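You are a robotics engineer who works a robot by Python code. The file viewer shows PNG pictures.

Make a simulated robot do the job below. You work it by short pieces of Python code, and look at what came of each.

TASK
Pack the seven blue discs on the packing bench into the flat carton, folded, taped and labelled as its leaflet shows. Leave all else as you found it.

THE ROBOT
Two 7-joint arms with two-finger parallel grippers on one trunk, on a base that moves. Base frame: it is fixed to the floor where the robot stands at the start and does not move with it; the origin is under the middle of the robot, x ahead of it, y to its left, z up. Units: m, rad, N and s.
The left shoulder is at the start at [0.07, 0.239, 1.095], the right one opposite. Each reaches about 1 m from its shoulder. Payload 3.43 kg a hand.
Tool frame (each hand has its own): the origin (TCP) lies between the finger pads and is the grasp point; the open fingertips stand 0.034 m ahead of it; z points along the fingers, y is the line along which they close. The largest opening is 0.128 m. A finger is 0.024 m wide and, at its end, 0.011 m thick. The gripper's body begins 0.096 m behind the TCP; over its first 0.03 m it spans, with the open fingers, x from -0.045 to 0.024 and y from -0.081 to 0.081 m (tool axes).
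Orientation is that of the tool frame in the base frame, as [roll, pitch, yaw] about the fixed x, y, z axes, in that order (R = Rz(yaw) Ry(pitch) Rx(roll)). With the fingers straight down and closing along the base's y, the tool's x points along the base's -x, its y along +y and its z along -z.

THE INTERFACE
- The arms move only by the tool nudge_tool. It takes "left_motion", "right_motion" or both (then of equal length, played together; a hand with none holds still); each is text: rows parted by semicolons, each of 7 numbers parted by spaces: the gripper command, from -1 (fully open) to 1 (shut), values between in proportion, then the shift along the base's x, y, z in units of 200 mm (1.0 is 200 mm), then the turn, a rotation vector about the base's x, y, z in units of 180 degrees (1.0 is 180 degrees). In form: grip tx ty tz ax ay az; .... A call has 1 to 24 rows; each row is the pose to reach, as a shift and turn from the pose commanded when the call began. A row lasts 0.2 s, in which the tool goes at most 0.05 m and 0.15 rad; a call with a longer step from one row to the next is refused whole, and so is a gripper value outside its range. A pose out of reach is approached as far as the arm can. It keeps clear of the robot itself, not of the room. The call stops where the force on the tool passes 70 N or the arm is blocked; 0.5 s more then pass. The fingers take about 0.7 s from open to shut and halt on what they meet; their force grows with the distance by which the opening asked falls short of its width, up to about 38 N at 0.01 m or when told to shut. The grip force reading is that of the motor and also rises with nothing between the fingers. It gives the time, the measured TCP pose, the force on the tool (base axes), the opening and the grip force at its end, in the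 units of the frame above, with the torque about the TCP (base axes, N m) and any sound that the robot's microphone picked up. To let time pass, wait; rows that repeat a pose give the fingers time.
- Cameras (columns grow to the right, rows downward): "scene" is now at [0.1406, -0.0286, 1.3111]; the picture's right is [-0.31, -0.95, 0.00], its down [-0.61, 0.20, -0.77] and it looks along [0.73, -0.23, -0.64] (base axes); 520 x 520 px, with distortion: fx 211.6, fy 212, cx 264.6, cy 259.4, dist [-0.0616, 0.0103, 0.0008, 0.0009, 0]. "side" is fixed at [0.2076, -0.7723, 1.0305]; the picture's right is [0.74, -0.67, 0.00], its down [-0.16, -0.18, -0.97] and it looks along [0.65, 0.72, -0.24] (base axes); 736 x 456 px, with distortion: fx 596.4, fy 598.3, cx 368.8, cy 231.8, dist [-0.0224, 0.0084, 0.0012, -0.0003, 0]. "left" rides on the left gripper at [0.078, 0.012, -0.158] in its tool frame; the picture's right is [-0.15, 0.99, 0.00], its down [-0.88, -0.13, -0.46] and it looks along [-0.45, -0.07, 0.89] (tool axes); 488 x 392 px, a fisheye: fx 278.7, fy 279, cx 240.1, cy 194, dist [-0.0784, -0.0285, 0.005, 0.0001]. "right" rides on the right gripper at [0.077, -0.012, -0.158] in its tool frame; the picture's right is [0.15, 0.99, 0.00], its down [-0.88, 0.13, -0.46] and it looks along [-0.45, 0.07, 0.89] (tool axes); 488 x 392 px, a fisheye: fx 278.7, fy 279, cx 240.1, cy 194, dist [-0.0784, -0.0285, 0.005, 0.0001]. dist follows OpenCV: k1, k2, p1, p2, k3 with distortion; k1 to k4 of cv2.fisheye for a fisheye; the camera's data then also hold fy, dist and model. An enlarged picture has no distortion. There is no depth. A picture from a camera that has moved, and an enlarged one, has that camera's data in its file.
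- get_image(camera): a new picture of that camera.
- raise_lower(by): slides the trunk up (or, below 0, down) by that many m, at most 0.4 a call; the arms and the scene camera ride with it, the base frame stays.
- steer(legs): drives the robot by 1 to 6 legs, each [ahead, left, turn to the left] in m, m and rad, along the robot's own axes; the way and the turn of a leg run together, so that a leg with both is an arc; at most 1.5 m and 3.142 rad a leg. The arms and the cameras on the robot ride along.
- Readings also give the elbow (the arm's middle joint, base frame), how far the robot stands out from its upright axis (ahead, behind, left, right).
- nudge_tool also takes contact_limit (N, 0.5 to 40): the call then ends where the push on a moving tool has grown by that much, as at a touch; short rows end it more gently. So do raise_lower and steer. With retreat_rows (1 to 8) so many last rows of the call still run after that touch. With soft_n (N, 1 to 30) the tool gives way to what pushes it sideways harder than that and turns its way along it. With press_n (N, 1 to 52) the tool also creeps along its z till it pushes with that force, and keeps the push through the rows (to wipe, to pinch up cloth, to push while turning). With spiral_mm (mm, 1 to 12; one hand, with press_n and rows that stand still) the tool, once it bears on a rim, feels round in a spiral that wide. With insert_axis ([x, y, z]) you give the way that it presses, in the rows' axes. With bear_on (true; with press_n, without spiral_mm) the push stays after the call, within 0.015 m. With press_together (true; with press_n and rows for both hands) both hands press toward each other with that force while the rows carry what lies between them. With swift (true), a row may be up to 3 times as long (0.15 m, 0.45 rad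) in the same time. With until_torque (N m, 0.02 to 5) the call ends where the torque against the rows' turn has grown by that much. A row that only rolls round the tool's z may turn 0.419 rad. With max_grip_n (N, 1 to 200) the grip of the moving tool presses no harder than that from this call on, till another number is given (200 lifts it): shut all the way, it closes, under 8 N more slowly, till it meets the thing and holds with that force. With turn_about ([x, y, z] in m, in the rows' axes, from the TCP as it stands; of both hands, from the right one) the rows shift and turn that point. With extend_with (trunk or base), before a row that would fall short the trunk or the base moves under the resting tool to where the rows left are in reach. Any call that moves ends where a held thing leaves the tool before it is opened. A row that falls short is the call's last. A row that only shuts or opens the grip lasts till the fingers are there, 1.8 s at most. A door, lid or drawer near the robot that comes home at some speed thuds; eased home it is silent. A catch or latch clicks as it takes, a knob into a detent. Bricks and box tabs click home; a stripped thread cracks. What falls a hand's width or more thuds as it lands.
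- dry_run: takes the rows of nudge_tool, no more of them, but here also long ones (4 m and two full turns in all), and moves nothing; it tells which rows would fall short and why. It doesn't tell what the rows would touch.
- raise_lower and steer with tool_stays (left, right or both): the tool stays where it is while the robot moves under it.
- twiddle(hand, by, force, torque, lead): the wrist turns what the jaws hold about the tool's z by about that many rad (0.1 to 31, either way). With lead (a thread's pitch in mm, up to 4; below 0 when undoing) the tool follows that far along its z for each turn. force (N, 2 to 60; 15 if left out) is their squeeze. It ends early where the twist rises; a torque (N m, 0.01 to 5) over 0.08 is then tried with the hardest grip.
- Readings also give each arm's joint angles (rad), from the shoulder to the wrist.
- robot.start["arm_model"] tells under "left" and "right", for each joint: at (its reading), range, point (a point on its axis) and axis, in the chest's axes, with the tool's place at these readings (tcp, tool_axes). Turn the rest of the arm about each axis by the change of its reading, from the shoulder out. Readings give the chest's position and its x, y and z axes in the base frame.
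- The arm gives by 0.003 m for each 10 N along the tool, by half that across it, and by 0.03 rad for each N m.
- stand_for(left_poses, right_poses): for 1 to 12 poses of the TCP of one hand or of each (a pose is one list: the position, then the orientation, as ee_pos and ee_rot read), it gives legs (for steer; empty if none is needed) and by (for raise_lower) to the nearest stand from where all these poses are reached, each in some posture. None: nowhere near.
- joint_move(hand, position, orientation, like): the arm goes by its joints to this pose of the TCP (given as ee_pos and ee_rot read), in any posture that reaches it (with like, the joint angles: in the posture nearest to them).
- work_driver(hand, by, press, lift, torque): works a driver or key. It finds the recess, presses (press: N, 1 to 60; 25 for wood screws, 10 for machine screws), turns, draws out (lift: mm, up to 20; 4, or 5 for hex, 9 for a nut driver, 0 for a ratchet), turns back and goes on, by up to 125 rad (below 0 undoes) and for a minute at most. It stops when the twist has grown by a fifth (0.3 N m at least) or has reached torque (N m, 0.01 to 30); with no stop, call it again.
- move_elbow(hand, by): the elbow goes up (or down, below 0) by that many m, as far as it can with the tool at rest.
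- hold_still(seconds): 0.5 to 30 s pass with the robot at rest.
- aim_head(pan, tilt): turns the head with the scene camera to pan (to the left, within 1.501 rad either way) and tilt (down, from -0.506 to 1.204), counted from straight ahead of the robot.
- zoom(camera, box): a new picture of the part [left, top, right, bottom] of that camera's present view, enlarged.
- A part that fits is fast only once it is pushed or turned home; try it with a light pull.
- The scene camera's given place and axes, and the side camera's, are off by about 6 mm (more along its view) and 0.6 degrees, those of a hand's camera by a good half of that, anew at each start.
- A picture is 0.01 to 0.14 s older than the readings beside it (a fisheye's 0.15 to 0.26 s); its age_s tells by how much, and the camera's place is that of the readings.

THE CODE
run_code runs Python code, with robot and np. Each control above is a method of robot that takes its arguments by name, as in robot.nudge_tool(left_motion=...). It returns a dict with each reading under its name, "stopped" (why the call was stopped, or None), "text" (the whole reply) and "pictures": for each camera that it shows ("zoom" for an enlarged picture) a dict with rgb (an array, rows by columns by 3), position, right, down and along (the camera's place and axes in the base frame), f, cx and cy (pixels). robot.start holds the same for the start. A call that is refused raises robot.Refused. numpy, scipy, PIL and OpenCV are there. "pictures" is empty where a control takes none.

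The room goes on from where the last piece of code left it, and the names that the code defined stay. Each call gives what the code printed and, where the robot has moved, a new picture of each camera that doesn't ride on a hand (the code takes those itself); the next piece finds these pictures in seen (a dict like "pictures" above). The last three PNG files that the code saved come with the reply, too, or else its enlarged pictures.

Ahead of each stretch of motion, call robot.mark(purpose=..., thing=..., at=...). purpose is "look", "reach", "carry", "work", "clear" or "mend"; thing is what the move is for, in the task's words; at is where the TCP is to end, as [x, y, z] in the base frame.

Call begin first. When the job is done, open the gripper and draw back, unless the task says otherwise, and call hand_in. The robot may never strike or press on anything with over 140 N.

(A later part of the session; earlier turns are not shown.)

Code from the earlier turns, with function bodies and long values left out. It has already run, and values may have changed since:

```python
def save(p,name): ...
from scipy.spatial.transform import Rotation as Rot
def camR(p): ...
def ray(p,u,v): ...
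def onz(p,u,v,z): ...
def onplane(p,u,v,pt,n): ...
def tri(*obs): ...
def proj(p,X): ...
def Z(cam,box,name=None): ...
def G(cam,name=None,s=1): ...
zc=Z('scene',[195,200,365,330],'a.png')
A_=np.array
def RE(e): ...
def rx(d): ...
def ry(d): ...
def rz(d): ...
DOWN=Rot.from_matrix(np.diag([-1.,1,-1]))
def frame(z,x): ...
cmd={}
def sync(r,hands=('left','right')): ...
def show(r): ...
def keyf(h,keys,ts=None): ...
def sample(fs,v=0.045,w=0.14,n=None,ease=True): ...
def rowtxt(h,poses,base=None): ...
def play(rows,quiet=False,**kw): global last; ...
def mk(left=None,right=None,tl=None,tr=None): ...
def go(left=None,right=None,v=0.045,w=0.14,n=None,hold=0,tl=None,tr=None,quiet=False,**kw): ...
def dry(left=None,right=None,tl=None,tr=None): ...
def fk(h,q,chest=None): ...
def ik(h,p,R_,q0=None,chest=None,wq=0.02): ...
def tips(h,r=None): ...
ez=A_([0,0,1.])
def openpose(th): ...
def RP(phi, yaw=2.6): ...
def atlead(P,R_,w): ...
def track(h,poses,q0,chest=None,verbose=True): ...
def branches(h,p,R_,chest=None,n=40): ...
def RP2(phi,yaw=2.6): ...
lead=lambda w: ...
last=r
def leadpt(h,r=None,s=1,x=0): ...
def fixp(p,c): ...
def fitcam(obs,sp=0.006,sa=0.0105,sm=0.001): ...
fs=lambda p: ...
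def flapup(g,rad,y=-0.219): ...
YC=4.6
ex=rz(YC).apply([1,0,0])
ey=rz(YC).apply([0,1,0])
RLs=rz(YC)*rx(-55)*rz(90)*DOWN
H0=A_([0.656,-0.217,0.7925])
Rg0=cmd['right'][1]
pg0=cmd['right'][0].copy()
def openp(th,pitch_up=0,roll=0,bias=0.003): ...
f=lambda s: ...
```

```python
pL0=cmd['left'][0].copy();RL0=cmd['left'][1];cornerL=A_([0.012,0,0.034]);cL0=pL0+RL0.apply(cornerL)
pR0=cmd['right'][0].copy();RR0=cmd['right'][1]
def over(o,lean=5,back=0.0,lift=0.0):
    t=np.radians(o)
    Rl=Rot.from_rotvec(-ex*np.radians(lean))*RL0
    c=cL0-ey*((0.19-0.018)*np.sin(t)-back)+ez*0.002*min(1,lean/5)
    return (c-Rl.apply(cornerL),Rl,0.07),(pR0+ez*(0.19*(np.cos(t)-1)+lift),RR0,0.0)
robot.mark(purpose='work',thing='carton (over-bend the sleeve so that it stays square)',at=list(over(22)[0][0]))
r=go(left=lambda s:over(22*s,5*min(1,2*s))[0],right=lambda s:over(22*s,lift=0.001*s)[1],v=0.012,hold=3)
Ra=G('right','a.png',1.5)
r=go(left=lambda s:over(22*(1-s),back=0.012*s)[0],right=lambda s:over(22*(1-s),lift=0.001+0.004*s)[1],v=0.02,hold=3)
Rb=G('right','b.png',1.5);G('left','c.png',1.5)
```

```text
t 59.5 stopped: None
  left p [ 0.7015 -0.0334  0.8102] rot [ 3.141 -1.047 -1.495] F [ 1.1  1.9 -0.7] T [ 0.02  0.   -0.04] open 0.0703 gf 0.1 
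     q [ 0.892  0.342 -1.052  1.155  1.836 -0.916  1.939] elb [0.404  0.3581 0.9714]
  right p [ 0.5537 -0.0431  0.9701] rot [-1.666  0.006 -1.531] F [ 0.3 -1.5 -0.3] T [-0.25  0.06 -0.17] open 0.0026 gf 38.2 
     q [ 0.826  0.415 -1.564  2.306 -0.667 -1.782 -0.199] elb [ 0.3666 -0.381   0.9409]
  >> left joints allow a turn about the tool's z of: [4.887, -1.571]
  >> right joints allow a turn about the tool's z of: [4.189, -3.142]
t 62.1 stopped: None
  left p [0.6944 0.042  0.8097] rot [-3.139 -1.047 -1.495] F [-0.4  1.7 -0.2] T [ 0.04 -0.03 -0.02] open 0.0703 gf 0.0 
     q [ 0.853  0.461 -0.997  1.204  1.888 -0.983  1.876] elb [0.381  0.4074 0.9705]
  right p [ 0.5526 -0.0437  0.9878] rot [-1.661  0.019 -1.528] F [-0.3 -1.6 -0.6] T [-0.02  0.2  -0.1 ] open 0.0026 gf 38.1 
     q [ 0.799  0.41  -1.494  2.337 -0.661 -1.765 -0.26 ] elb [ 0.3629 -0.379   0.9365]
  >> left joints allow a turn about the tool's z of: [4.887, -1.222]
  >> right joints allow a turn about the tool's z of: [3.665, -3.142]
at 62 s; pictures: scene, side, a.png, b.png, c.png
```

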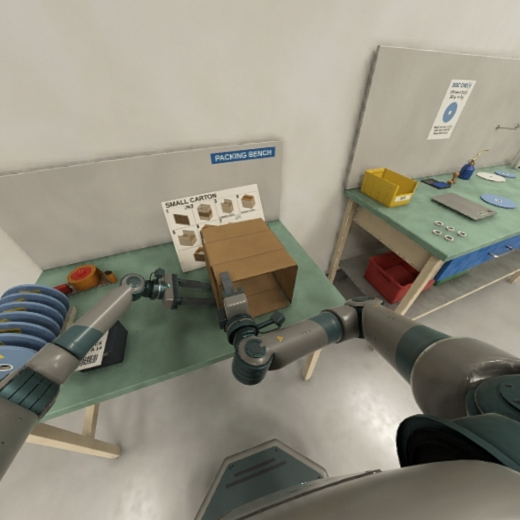

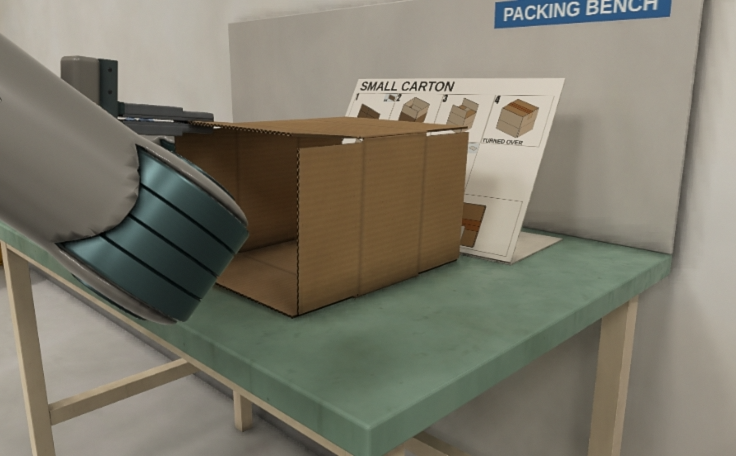

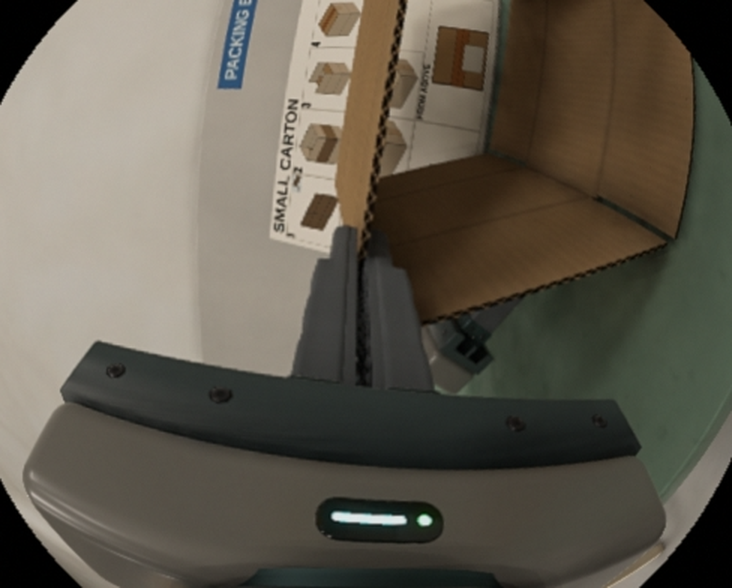

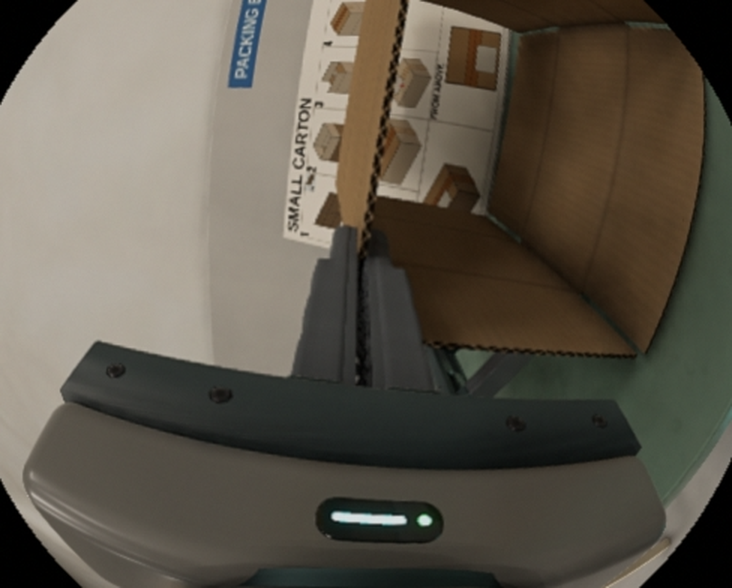

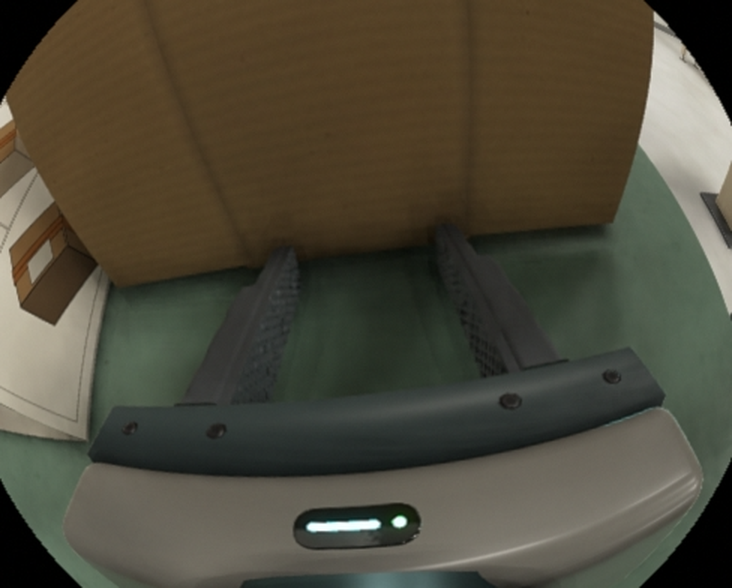

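```python
robot.mark(purpose='work',thing='carton (hold it square)',at=list(cmd['right'][0]))
for t in(2,12,2):
    r=robot.hold_still(seconds=t);last=r;print(r['time_s'],r['left_force'],r['right_force'],r['right_torque'],r['left_torque'])
```

```text
64.1 [0.5, 0.4, -1.3] [-0.4, -0.4, -1.6] [0.01, 0.2, -0.08] [0.03, -0.03, -0.04]
76.1 [0.4, 1.0, -0.7] [-0.5, -1.2, -1.0] [-0.05, 0.21, -0.06] [0.04, -0.02, -0.02]
78.1 [-0.3, 0.9, 0.8] [-0.6, -0.9, -0.9] [0.0, 0.19, -0.09] [0.02, 0.01, -0.04]
at 78 s; pictures: scene, side
```

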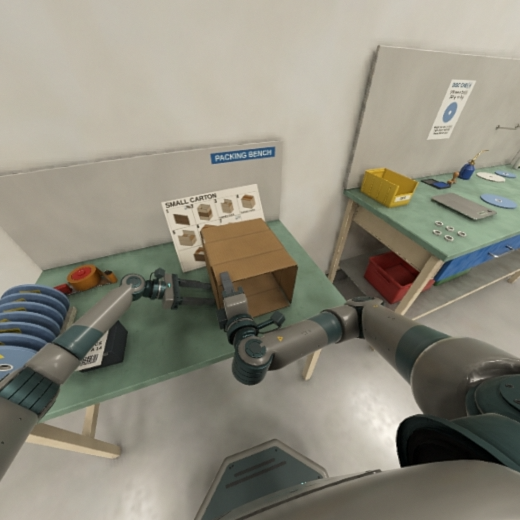

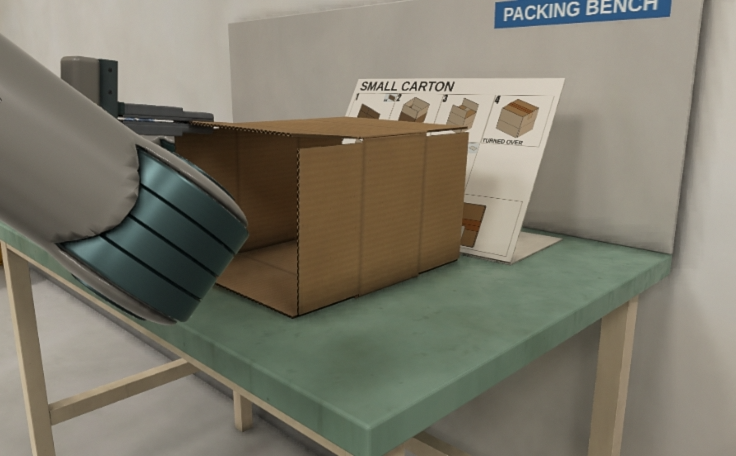

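```python
robot.mark(purpose='work',thing='carton (over-bend the sleeve so that it stays square)',at=list(over(36)[0][0]))
r=go(left=lambda s:over(36*s,5+6*min(1,1.5*s),back=0.012*(1-s))[0],right=lambda s:over(36*s,lift=0.005-0.001*s)[1],v=0.018,hold=4)
Ra=G('right','a.png',1.5)
robot.mark(purpose='clear',thing='carton',at=list(over(0,back=0.04)[0][0]))
r=go(left=lambda s:over(36*(1-s),11-8*s,back=0.035*s)[0],right=lambda s:over(36*(1-s),lift=0.004+0.004*s)[1],v=0.03,hold=3)
Rb=G('right','b.png',1.5);G('left','c.png',1.5)
```

```text
t 80.6 stopped: None
  left p [ 0.7047 -0.0707  0.8058] rot [ 3.136 -1.149 -1.486] F [-0.9  1.9 -0.6] T [ 0.06  0.   -0.04] open 0.0703 gf 0.0 
     q [ 0.852  0.255 -0.99   1.059  1.897 -0.904  1.822] elb [0.399  0.3204 0.9529]
  right p [ 0.5534 -0.0433  0.9504] rot [-1.66   0.014 -1.528] F [ 0.3 -2.3  0.1] T [-0.09  0.07 -0.16] open 0.0026 gf 37.7 
     q [ 0.747  0.422 -1.524  2.269 -0.724 -1.707 -0.202] elb [ 0.3429 -0.3868  0.9217]
  >> left joints allow a turn about the tool's z of: [4.712, -1.222]
  >> right joints allow a turn about the tool's z of: [4.189, -3.316]
t 83.0 stopped: None
  left p [0.6942 0.0663 0.8093] rot [-3.139 -1.014 -1.494] F [ 0.1  0.1 -0.6] T [ 0.    0.01 -0.03] open 0.0703 gf 0.0 
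     q [ 0.874  0.508 -1.026  1.222  1.902 -0.988  1.88 ] elb [0.3766 0.4231 0.9811]
  right p [ 0.5528 -0.0422  0.9897] rot [-1.664  0.022 -1.524] F [-0.9  0.4 -1. ] T [ 0.11  0.23 -0.02] open 0.0026 gf 37.8 
     q [ 0.798  0.41  -1.485  2.344 -0.658 -1.765 -0.265] elb [ 0.362  -0.3822  0.9343]
  >> left joints allow a turn about the tool's z of: [4.887, -1.571]
  >> right joints allow a turn about the tool's z of: [3.665, -3.142]
at 83 s; pictures: scene, side, a.png, b.png, c.png
```

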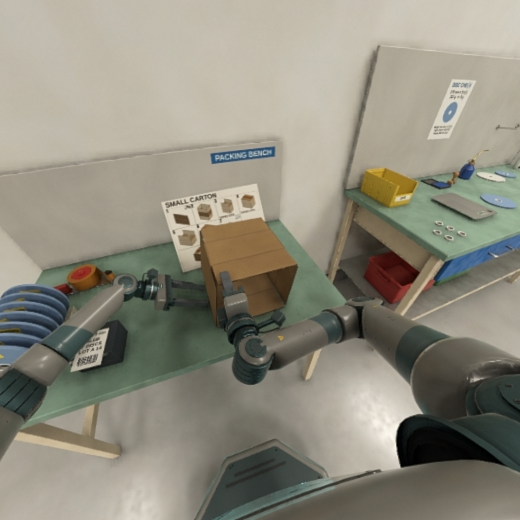

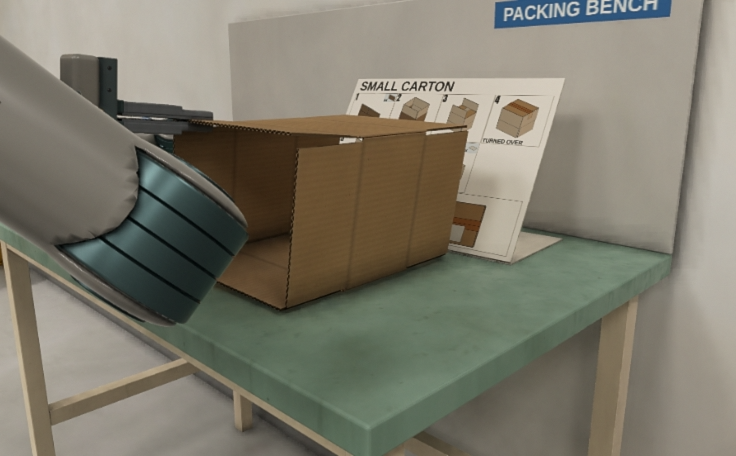

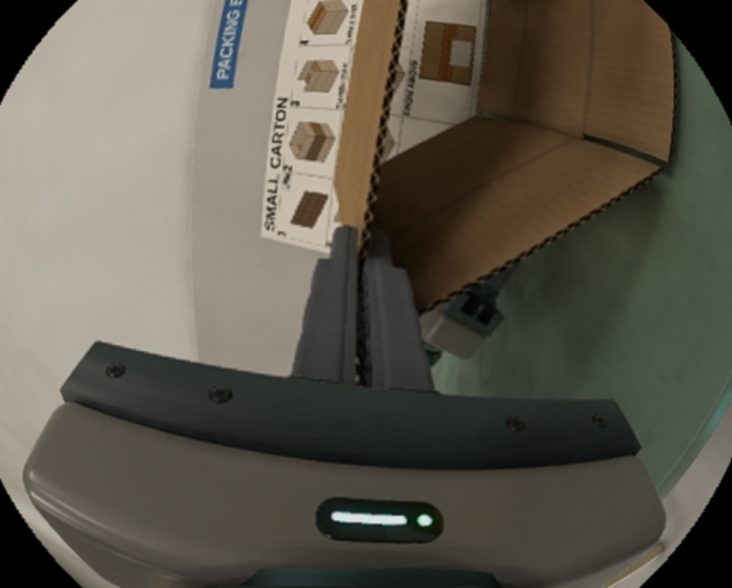

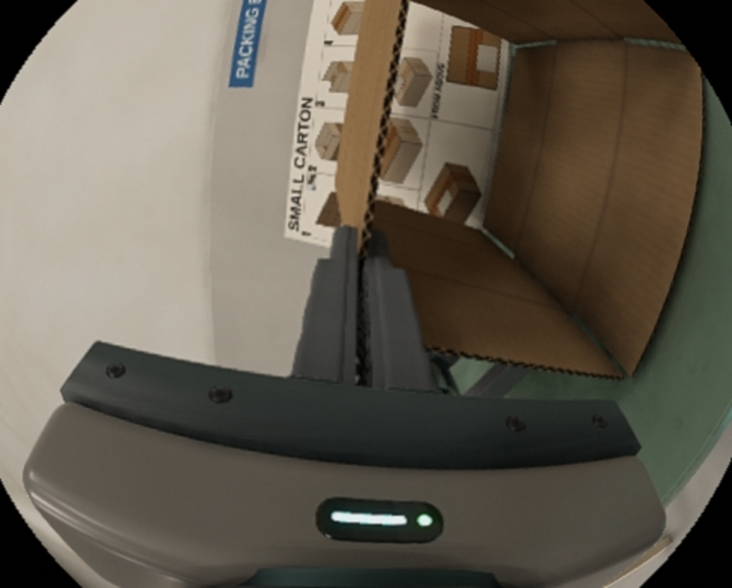

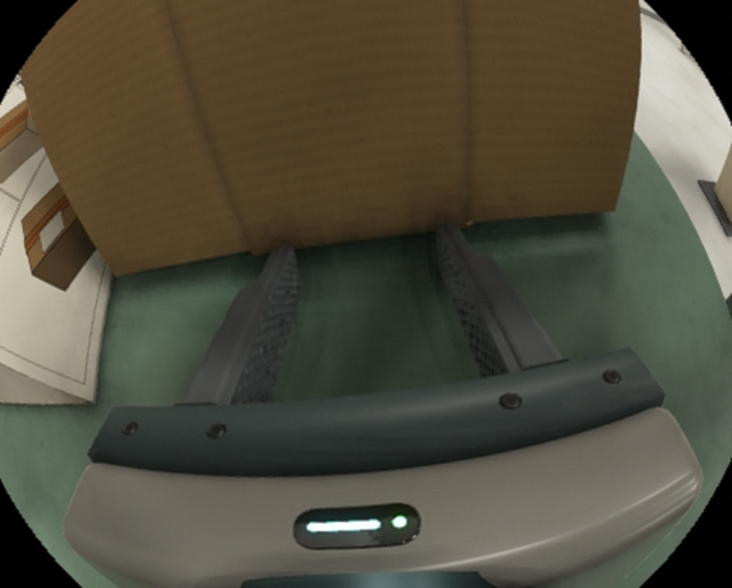

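```python
D5=fs(seen['side']);S5=seen['scene']
zs1=fs(Z('side',[180,100,480,320],'a.png'));zc1=Z('scene',[190,210,310,330],'b.png');zl5=Z('left',[150,120,330,200],'c.png')
```

```text
at 83 s; pictures: a.png, b.png, c.png
```

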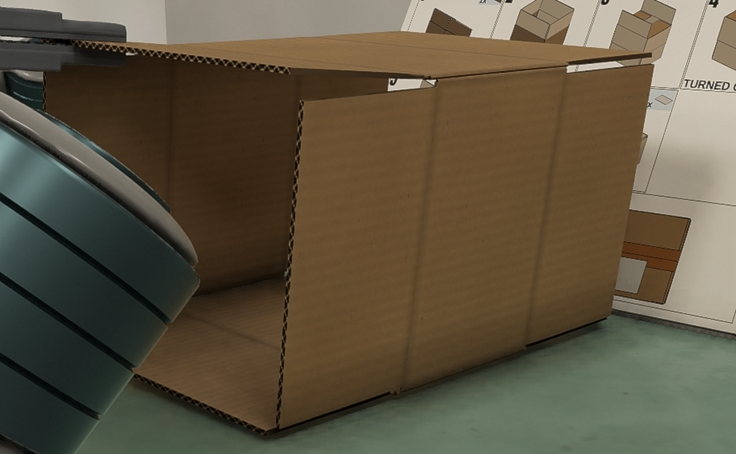

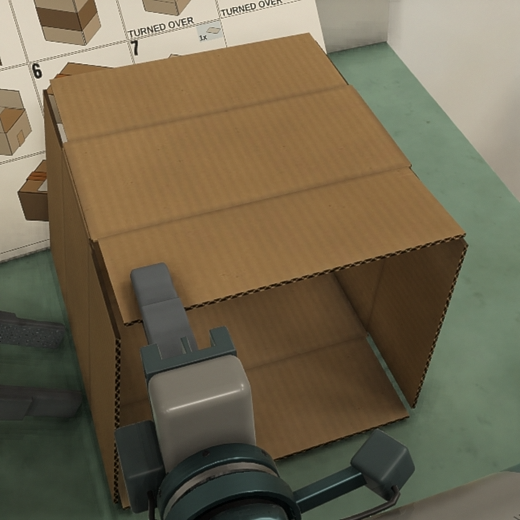

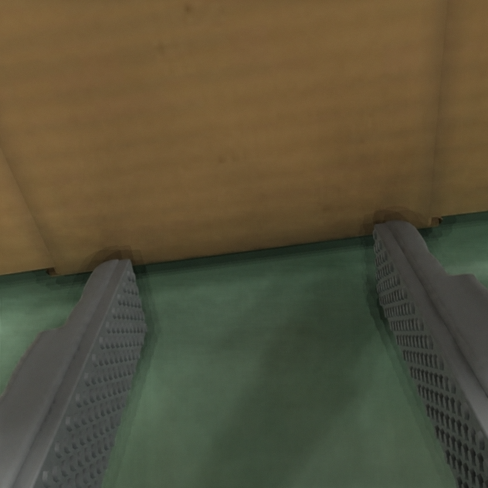

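```python
def tp(h,loc,r=None):
    r=r or last
    return A_(r[h+'_ee_pos'])+RE(r[h+'_ee_rot']).apply(loc)
st=robot.start
obsS=[(zc1,tp('right',[0,-0.0013-0.0105,0.033]),(150,264)),
      (zc,tp('right',[0,0.064+0.0055,0.034],st),(373,337)),
      (zc1,tp('left',[0.011,0.035+0.0055,0.034]),(80,396)),(zc1,tp('left',[0.011,-0.035-0.0055,0.034]),(63,328))]
for p,X,uv in obsS: print(proj(p,X),uv)
for n,(a,b) in dict(Cn=((435,79),(410,167)),Cf=((567,64),(347,84)),Dflap=((279,429),(414,406)),Cflap=((302,101),(467,244)),Dn=((396,393),(367,335)),BCflapR=((290,68),(464,236))).items(): print(n,tri((zs1,*a),(zc1,*b)))
```

```text
[[148.1272 268.233 ]] (150, 264)
[[366.1188 332.0327]] (373, 337)
[[ 83.7801 393.5862]] (80, 396)
[[ 67.3148 326.823 ]] (63, 328)
Cn (array([ 0.6628, -0.2602,  0.9747]), [0.0007, 0.0007])
Cf (array([ 0.7849, -0.247 ,  0.9779]), [0.0018, 0.0018])
Dflap (array([ 0.5681, -0.2401,  0.7887]), [0.0009, 0.0009])
Cflap (array([ 0.5688, -0.2686,  0.9702]), [0.0023, 0.0023])
Dn (array([ 0.6594, -0.2293,  0.7852]), [0.0001, 0.0001])
BCflapR (array([ 0.5649, -0.263 ,  0.9852]), [0.0009, 0.0009])
at 83 s; pictures: none, as the robot has not moved
```

```python
def over2(o,lean,back=0.0,lift=0.0):
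    t=np.radians(o)
    Rl=Rot.from_rotvec(-ex*np.radians(lean))*RL0
    c=cL0-ey*(0.19*np.sin(t)-0.023*np.tan(t)-back)+ez*(0.002+0.005*(lean-3)/10)
    return (c-Rl.apply(cornerL),Rl,0.07),(pR0+ez*(0.19*(np.cos(t)-1)+lift),RR0,0.0)
robot.mark(purpose='work',thing='carton (over-bend the sleeve so that it stays square)',at=list(over2(49,13)[0][0]))
r=go(left=lambda s:over2(49*s,3+10*min(1,1.3*s),back=0.035*(1-s)**2)[0],right=lambda s:over2(49*s,0,lift=0.008-0.003*s)[1],v=0.02,hold=3)
Ra=G('right','a.png',1.5)
robot.mark(purpose='clear',thing='carton',at=list(over2(0,3,back=0.035)[0][0]))
r=go(left=lambda s:over2(49*(1-s),13-10*s,back=0.035*s)[0],right=lambda s:over2(49*(1-s),0,lift=0.005+0.003*s)[1],v=0.03,hold=3)
zs1=fs(Z('side',[180,100,480,320],'b.png'));zc1=Z('scene',[190,210,310,330],'c.png')
```

```text
t 85.5 stopped: None
  left p [ 0.7058 -0.0833  0.8086] rot [-3.126 -1.179 -1.509] F [ 0.2  4.  -5. ] T [ 0.22 -0.18 -0.19] open 0.0703 gf 0.0 
     q [ 0.848  0.222 -0.969  1.028  1.909 -0.908  1.784] elb [0.3987 0.308  0.9507]
  right p [ 0.5516 -0.0455  0.9235] rot [-1.642 -0.005 -1.541] F [ 0.  -3.9  4.8] T [-0.71 -0.31 -0.57] open 0.0027 gf 38.3 
     q [ 0.721  0.429 -1.56   2.208 -0.784 -1.682 -0.161] elb [ 0.3343 -0.3904  0.9139]
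  >> left joints allow a turn about the tool's z of: [4.712, -1.571]
  >> right joints allow a turn about the tool's z of: [4.014, -3.316]
t 87.6 stopped: None
  left p [0.6941 0.0663 0.8118] rot [ 3.136 -1.013 -1.489] F [-0.1  0.   0. ] T [ 0.01 -0.02  0.05] open 0.0703 gf 0.1 
     q [ 0.876  0.508 -1.026  1.229  1.897 -0.991  1.894] elb [0.3818 0.4261 0.9822]
  right p [ 0.551  -0.0433  0.9918] rot [-1.667  0.021 -1.526] F [-0.5  0.4 -1.4] T [0.1  0.24 0.  ] open 0.0024 gf 38.2 
     q [ 0.798  0.408 -1.478  2.351 -0.653 -1.77  -0.274] elb [ 0.3626 -0.3826  0.9304]
  >> left joints allow a turn about the tool's z of: [4.887, -1.571]
  >> right joints allow a turn about the tool's z of: [3.665, -3.142]
at 88 s; pictures: scene, side, a.png, b.png, c.png
```

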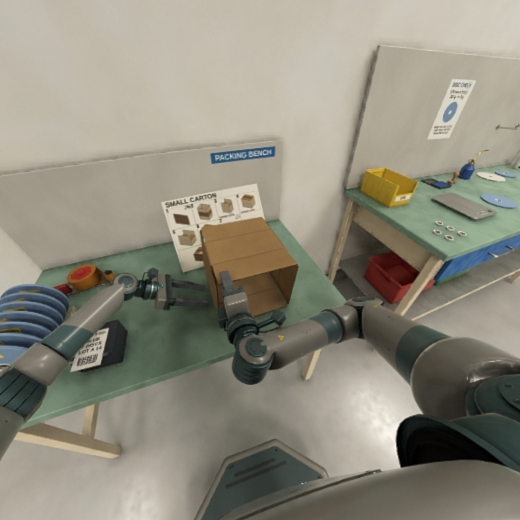

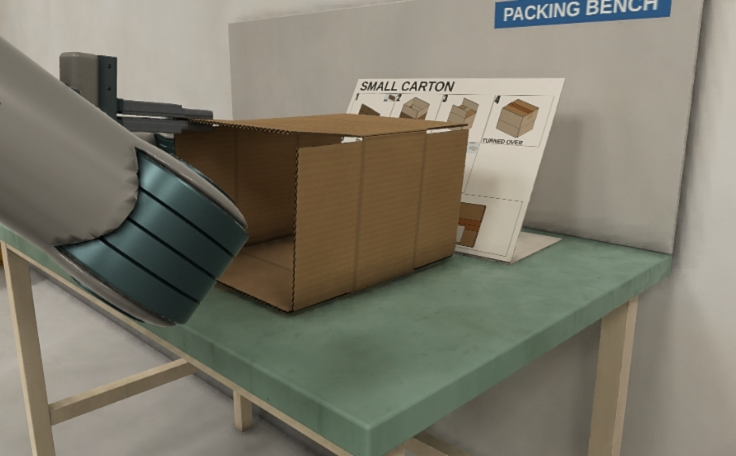

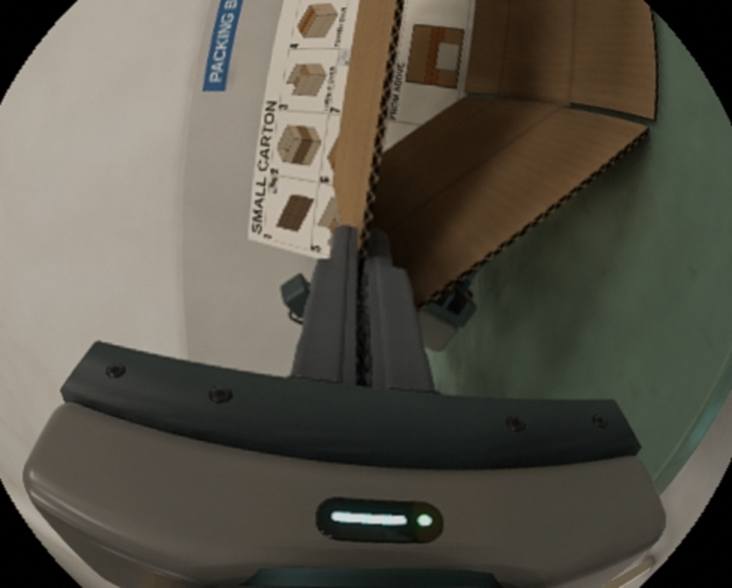

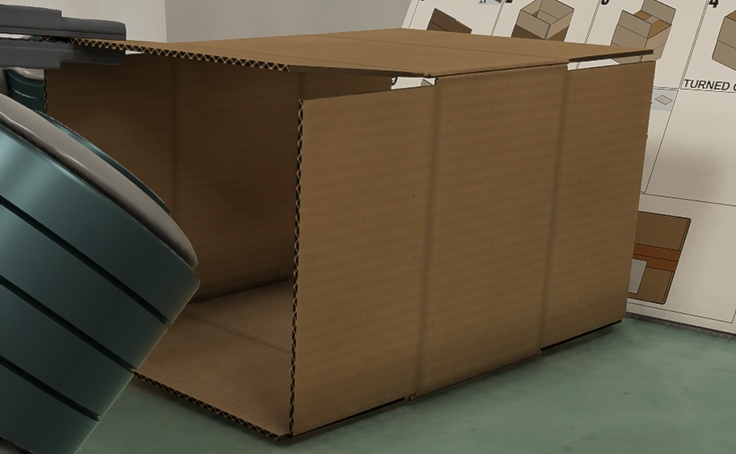

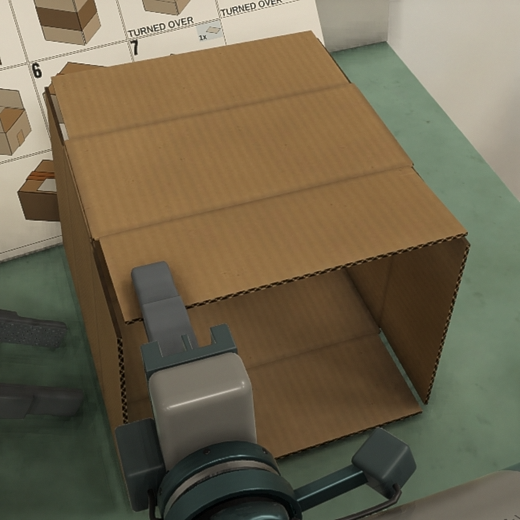

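```python
RG=RP2(0,5.3)
robot.mark(purpose='reach',thing='carton (deep grip on its top wall and flap)',at=[0.64,-0.143,0.977])
pr=cmd['right'][0].copy()
r=go(right=[(pr+[0,0,-0.005],None,0.0)],n=1,quiet=True)
r=go(right=[(pr+[0.002,-0.002,-0.006],None,0.035),([0.59,-0.11,0.980],RG,0.045),([0.634,-0.143,0.978],RG,0.045)],tr=[0.3,0.75,1],
     left=[([0.69,0.12,0.86],RLs,0.07)],v=0.025,hold=1)
zs1=fs(Z('side',[180,100,480,320],'a.png'));zc1=Z('scene',[190,210,310,330],'b.png');R6=G('right','c.png',1.5)
```

```text
t 91.3 stopped: None
  left p [0.6901 0.1179 0.8605] rot [-3.136 -0.963 -1.494] F [ 0.3 -0.5  0.9] T [ 0.03 -0.01  0.  ] open 0.0703 gf 0.0 
     q [ 0.925  0.627 -1.012  1.34   1.892 -1.058  1.981] elb [0.3719 0.4702 1.011 ]
  right p [ 0.6351 -0.1448  0.9769] rot [-1.574  0.003 -1.479] F [0.2 0.  0.7] T [0.01 0.01 0.  ] open 0.0449 gf 0.1 
     q [ 0.852  0.721 -1.45   2.215 -0.641 -1.361 -0.021] elb [ 0.3314 -0.4978  0.9946]
  >> left joints allow a turn about the tool's z of: [4.887, -1.047]
  >> right joints allow a turn about the tool's z of: [4.712, -3.84]
at 91 s; pictures: scene, side, a.png, b.png, c.png
```

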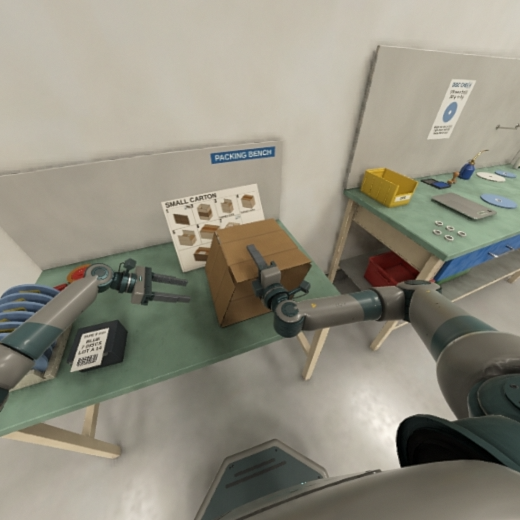

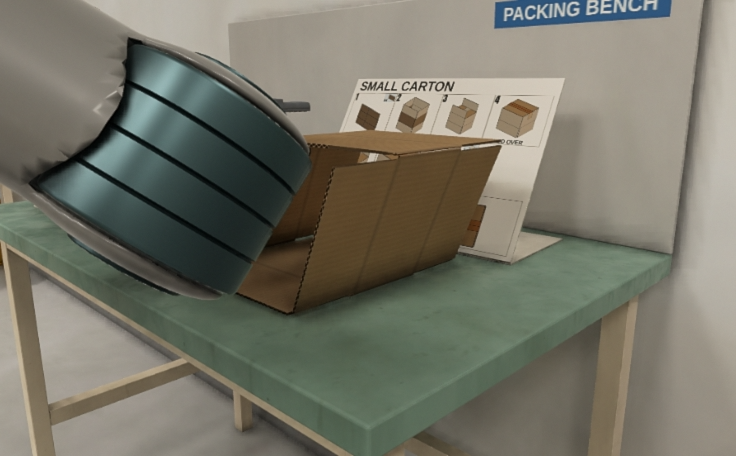

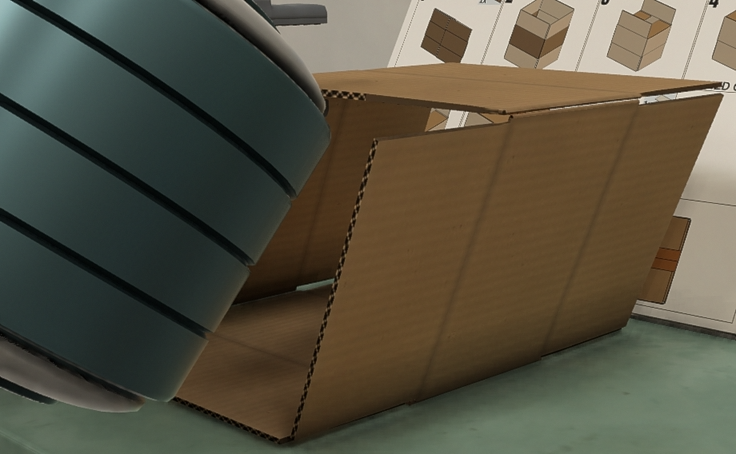

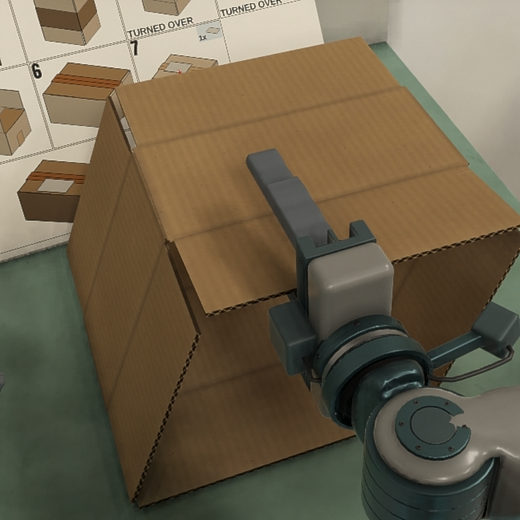

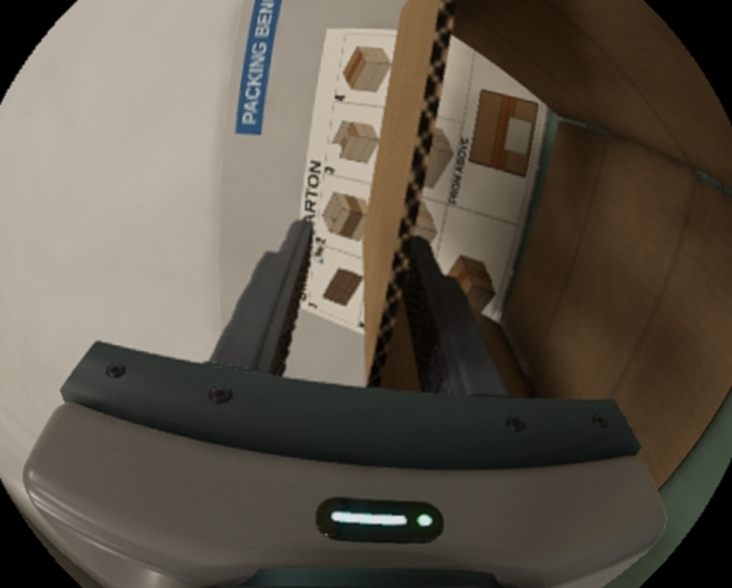

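```python
Cn,e1=tri((zs1,512,114),(zc1,469,166));Cf,e2=tri((zs1,638,97),(zc1,404,87));print(Cn,e1,Cf,e2)
Bn=onz(zc1,170,242,Cn[2]+0.002);Bf=onz(zc1,133,150,Cn[2]+0.002);print(Bn,Bf,np.linalg.norm(Bn-Cn),np.linalg.norm(Cf-Cn))
print('yaw',np.degrees(np.arctan2(*(Cf-Cn)[[1,0]])),np.degrees(np.arctan2(-(Bn-Cn)[0],(Bn-Cn)[1])),'mid',(Bn+Cn)/2)
print('finger',tp('right',[0,-0.0225-0.0105,0.033]),onz(zc1,262,152,tp('right',[0,-0.0225-0.0105,0.033])[2]))
```

```text
[ 0.667  -0.3159  0.9598] [0.0005, 0.0005] [ 0.7866 -0.3033  0.9621] [0.0024, 0.0024]
[ 0.6474 -0.0625  0.9618] [ 0.769  -0.0524  0.9618] 0.25412517184375266 0.12026050834262933
yaw 5.999208928178736 4.419809996364944 mid [ 0.6572 -0.1892  0.9608]
finger [ 0.6681 -0.1419  1.0098] [ 0.6733 -0.1426  1.0098]
at 91 s; pictures: none, as the robot has not moved
```

```python
RG=RP2(0,5.2)
robot.mark(purpose='reach',thing='carton (deep grip on its top wall and flap)',at=[0.647,-0.190,0.96])
r=go(right=[([0.647,-0.190,0.977],RG,0.045)],v=0.015,quiet=True)
zc1=Z('scene',[200,210,320,330],'a.png')
r=go(right=[([0.647,-0.190,0.9595],RG,0.0)],n=4,hold=3)
zc2=Z('scene',[200,210,320,330],'b.png');R6=G('right','c.png',1.5)
```

```text
t 94.3 stopped: None
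  left p [0.6893 0.1188 0.8599] rot [-3.135 -0.963 -1.497] F [-0.1  0.2  0.2] T [ 0.04  0.02 -0.01] open 0.0703 gf 0.0 
     q [ 0.925  0.623 -1.012  1.335  1.894 -1.058  1.977] elb [0.3721 0.4685 1.01  ]
  right p [ 0.6484 -0.1932  0.966 ] rot [-1.569  0.004 -1.477] F [-1.1 -4.7 14.7] T [-0.04  0.19  0.07] open 0.0031 gf 37.9 
     q [ 0.838  0.826 -1.442  2.166 -0.67  -1.241  0.077] elb [ 0.3078 -0.5321  1.0108]
  >> right joints allow a turn about the tool's z of: [4.887, -3.665]
at 94 s; pictures: scene, side, a.png, b.png, c.png
```

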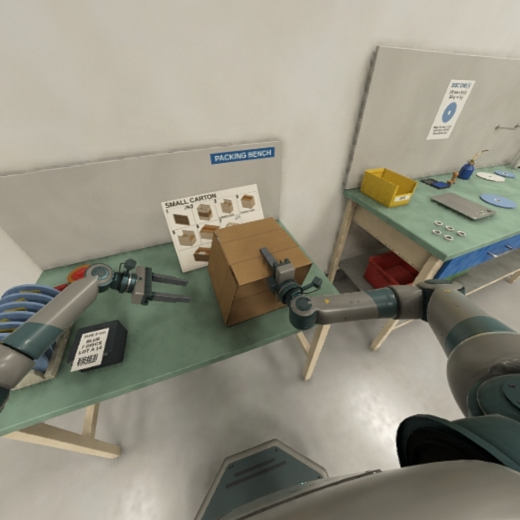

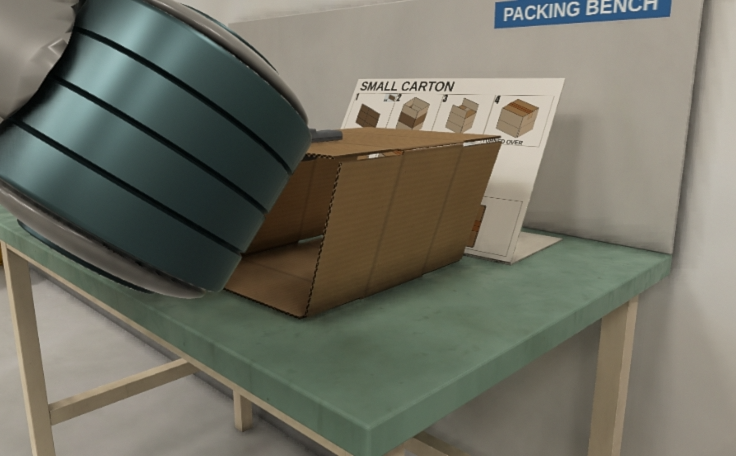

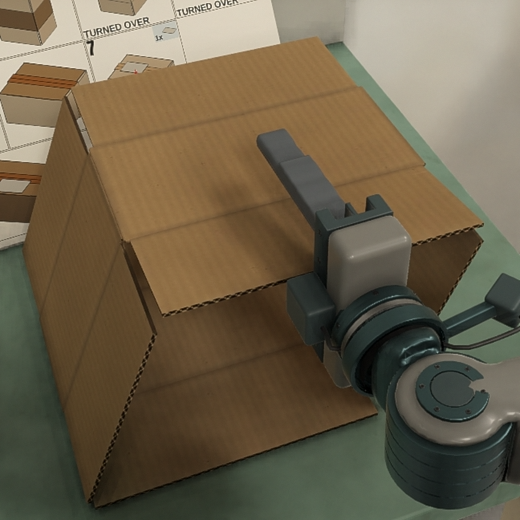

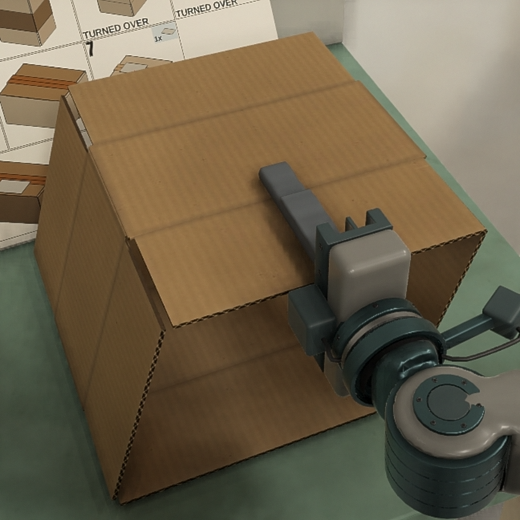

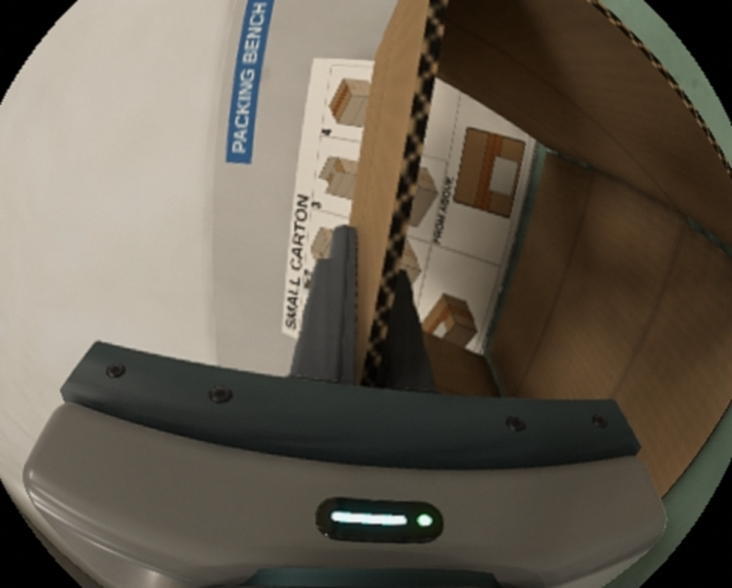

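```python
robot.mark(purpose='carry',thing='carton sleeve (stand it on end, bottom up)',at=[0.62,-0.195,1.01])
r=robot.raise_lower(by=0.12);last=r;sync(r);show(r)
RLv=rz(-90)*DOWN
KR=[([0.65,-0.19,1.105],RP2(25,0),0.0),([0.64,-0.19,1.11],RP2(55,-25),0.0),([0.625,-0.195,1.08],RP2(82,-65),0.0),([0.62,-0.195,1.03],DOWN,0.0)]
KL=[([0.69,0.15,1.06],rx(-35)*rz(45)*DOWN,0.08),([0.69,0.16,1.12],rx(-20)*DOWN,0.09),([0.70,0.14,1.16],rx(-15)*rz(-45)*DOWN,0.1),([0.70,0.12,1.17],rx(-10)*RLv,0.1)]
dry(left=KL,right=KR)
zs1=fs(Z('side',[180,0,560,260],'a.png'))
```

```text
t 96.3 stopped: None
  left p [0.69   0.1183 0.9801] rot [-3.135 -0.963 -1.497] F [-1.1  0.1  0.1] T [ 0.   -0.02 -0.02] open 0.0703 gf 0.1 
     q [ 0.929  0.628 -1.025  1.339  1.901 -1.051  1.974] elb [0.3717 0.4681 1.1314]
  right p [ 0.6476 -0.1889  1.0783] rot [-1.581  0.001 -1.479] F [ 0.3  0.4 -1. ] T [-0.03  0.11 -0.01] open 0.0031 gf 37.7 
     q [ 0.841  0.822 -1.459  2.164 -0.67  -1.248  0.082] elb [ 0.3065 -0.5326  1.1276]
25 rows: left hand would fall short: row 23, 24 (row 23: joint 3, 5, 7 at its end (1 is at the shoulder); short by 0.003 m and 1.972 rad; another posture of the arm reaches the last pose; with extend_with the robot looks for a place from which the rows are in reach)
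at 96 s; pictures: scene, side, a.png
```

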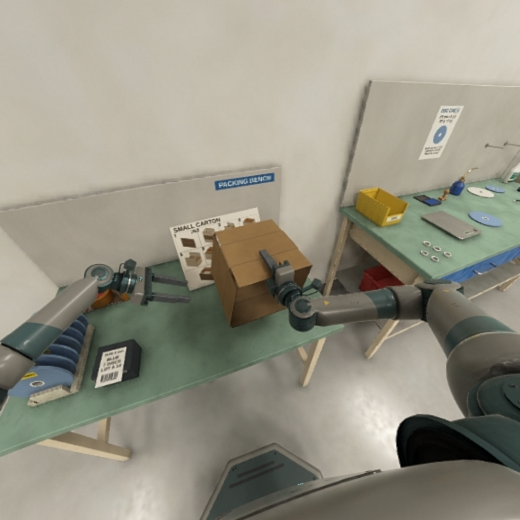

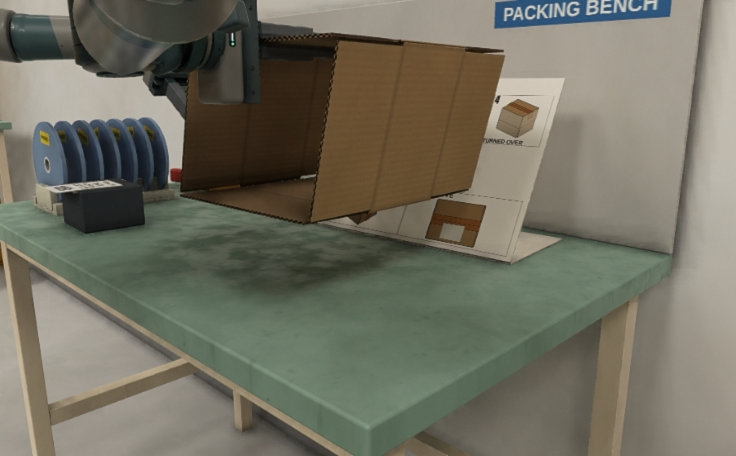

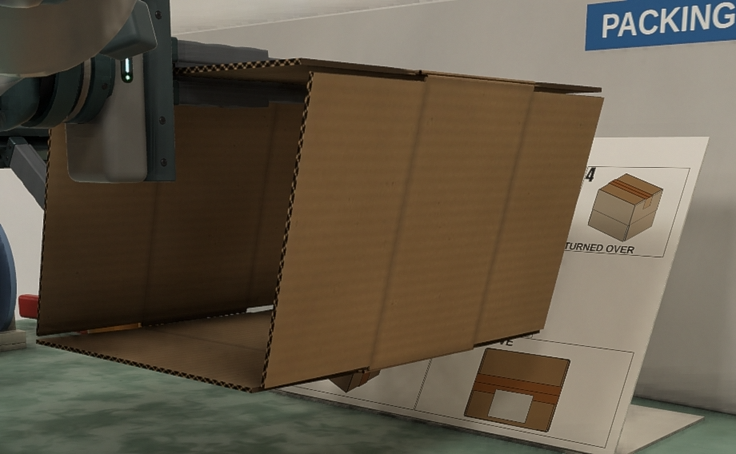

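```python
def rowtxt(h,poses,base=None):
    p0,R0_=(cmd[h][0],cmd[h][1]) if base is None else base
    out=[];prev=np.zeros(3)
    for p,R_,w in poses:
        d=(p-p0)/0.2;a=(R_*R0_.inv()).as_rotvec();n=np.linalg.norm(a)
        if n>1e-6:
            b=a-2*np.pi*a/n
            if np.linalg.norm(b-prev)<np.linalg.norm(a-prev): a=b
        prev=a
        out.append('%.4f %.5f %.5f %.5f %.5f %.5f %.5f'%(np.clip(1-2*w/0.128,-1,1),*d,*(a/np.pi)))
    return '; '.join(out)
def dry(left=None,right=None,tl=None,tr=None):
    rows=sample(mk(left,right,tl,tr));n=len(next(iter(rows.values())))
    idx=np.unique(np.round(np.linspace(0,n-1,min(n,24))).astype(int))
    t=robot.dry_run(**{h+'_motion':rowtxt(h,[v[i] for i in idx]) for h,v in rows.items()})['text'];print(n,'rows:',t)
    return 'every row is in reach' in t
if dry(left=KL,right=KR):
    r=go(left=KL,right=KR,w=0.13)
    G('left','a.png',1.5)
```

```text
25 rows: every row is in reach
t 103.5 stopped: None
  left p [0.7    0.1196 1.1699] rot [-3.14   0.176  1.576] F [0.2 0.4 0.4] T [ 0.02 -0.01  0.04] open 0.0997 gf 0.0 
     q [ 1.487  0.449 -1.232  1.389  1.545 -1.712 -0.635] elb [0.4696 0.3966 1.3144]
  right p [ 0.6221 -0.1963  1.0314] rot [-3.135  0.004 -3.137] F [-0.3 -0.7 -1.1] T [-0.14  0.03  0.  ] open 0.0031 gf 38.4 
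     q [ 1.288  0.642 -1.337  1.731  1.347 -1.669  1.047] elb [ 0.419  -0.4698  1.2432]
  >> left joints allow a turn about the tool's z of: [2.269, -3.665]
  >> right joints allow a turn about the tool's z of: [2.094, -4.014]
at 104 s; pictures: scene, side, a.png
```

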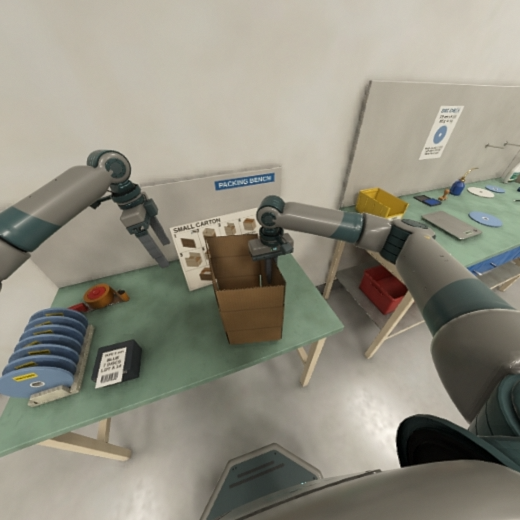

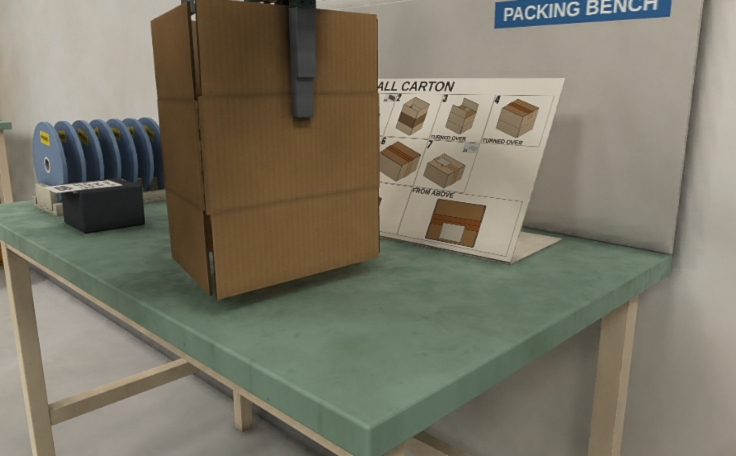

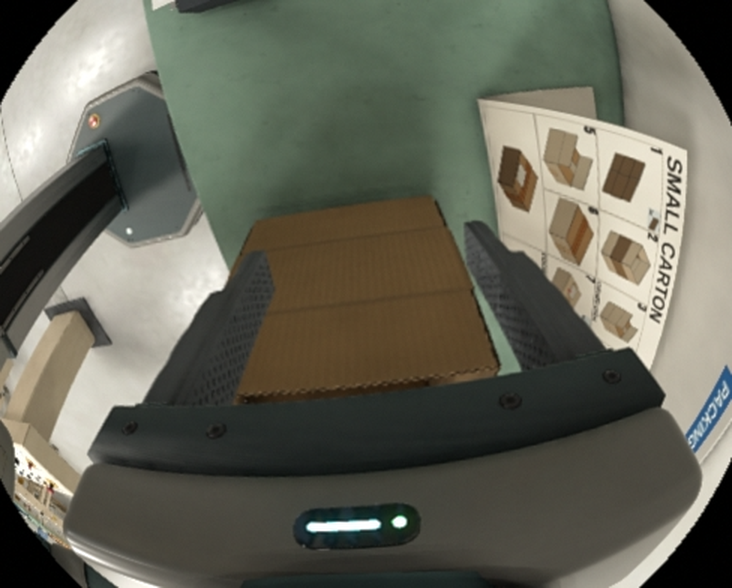

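```python
zs1=fs(Z('side',[130,0,420,310],'a.png'));zc1=Z('scene',[185,220,315,350],'b.png');R7=G('right','c.png',1.5);L7=G('left')
```

```text
at 104 s; pictures: a.png, b.png, c.png
```

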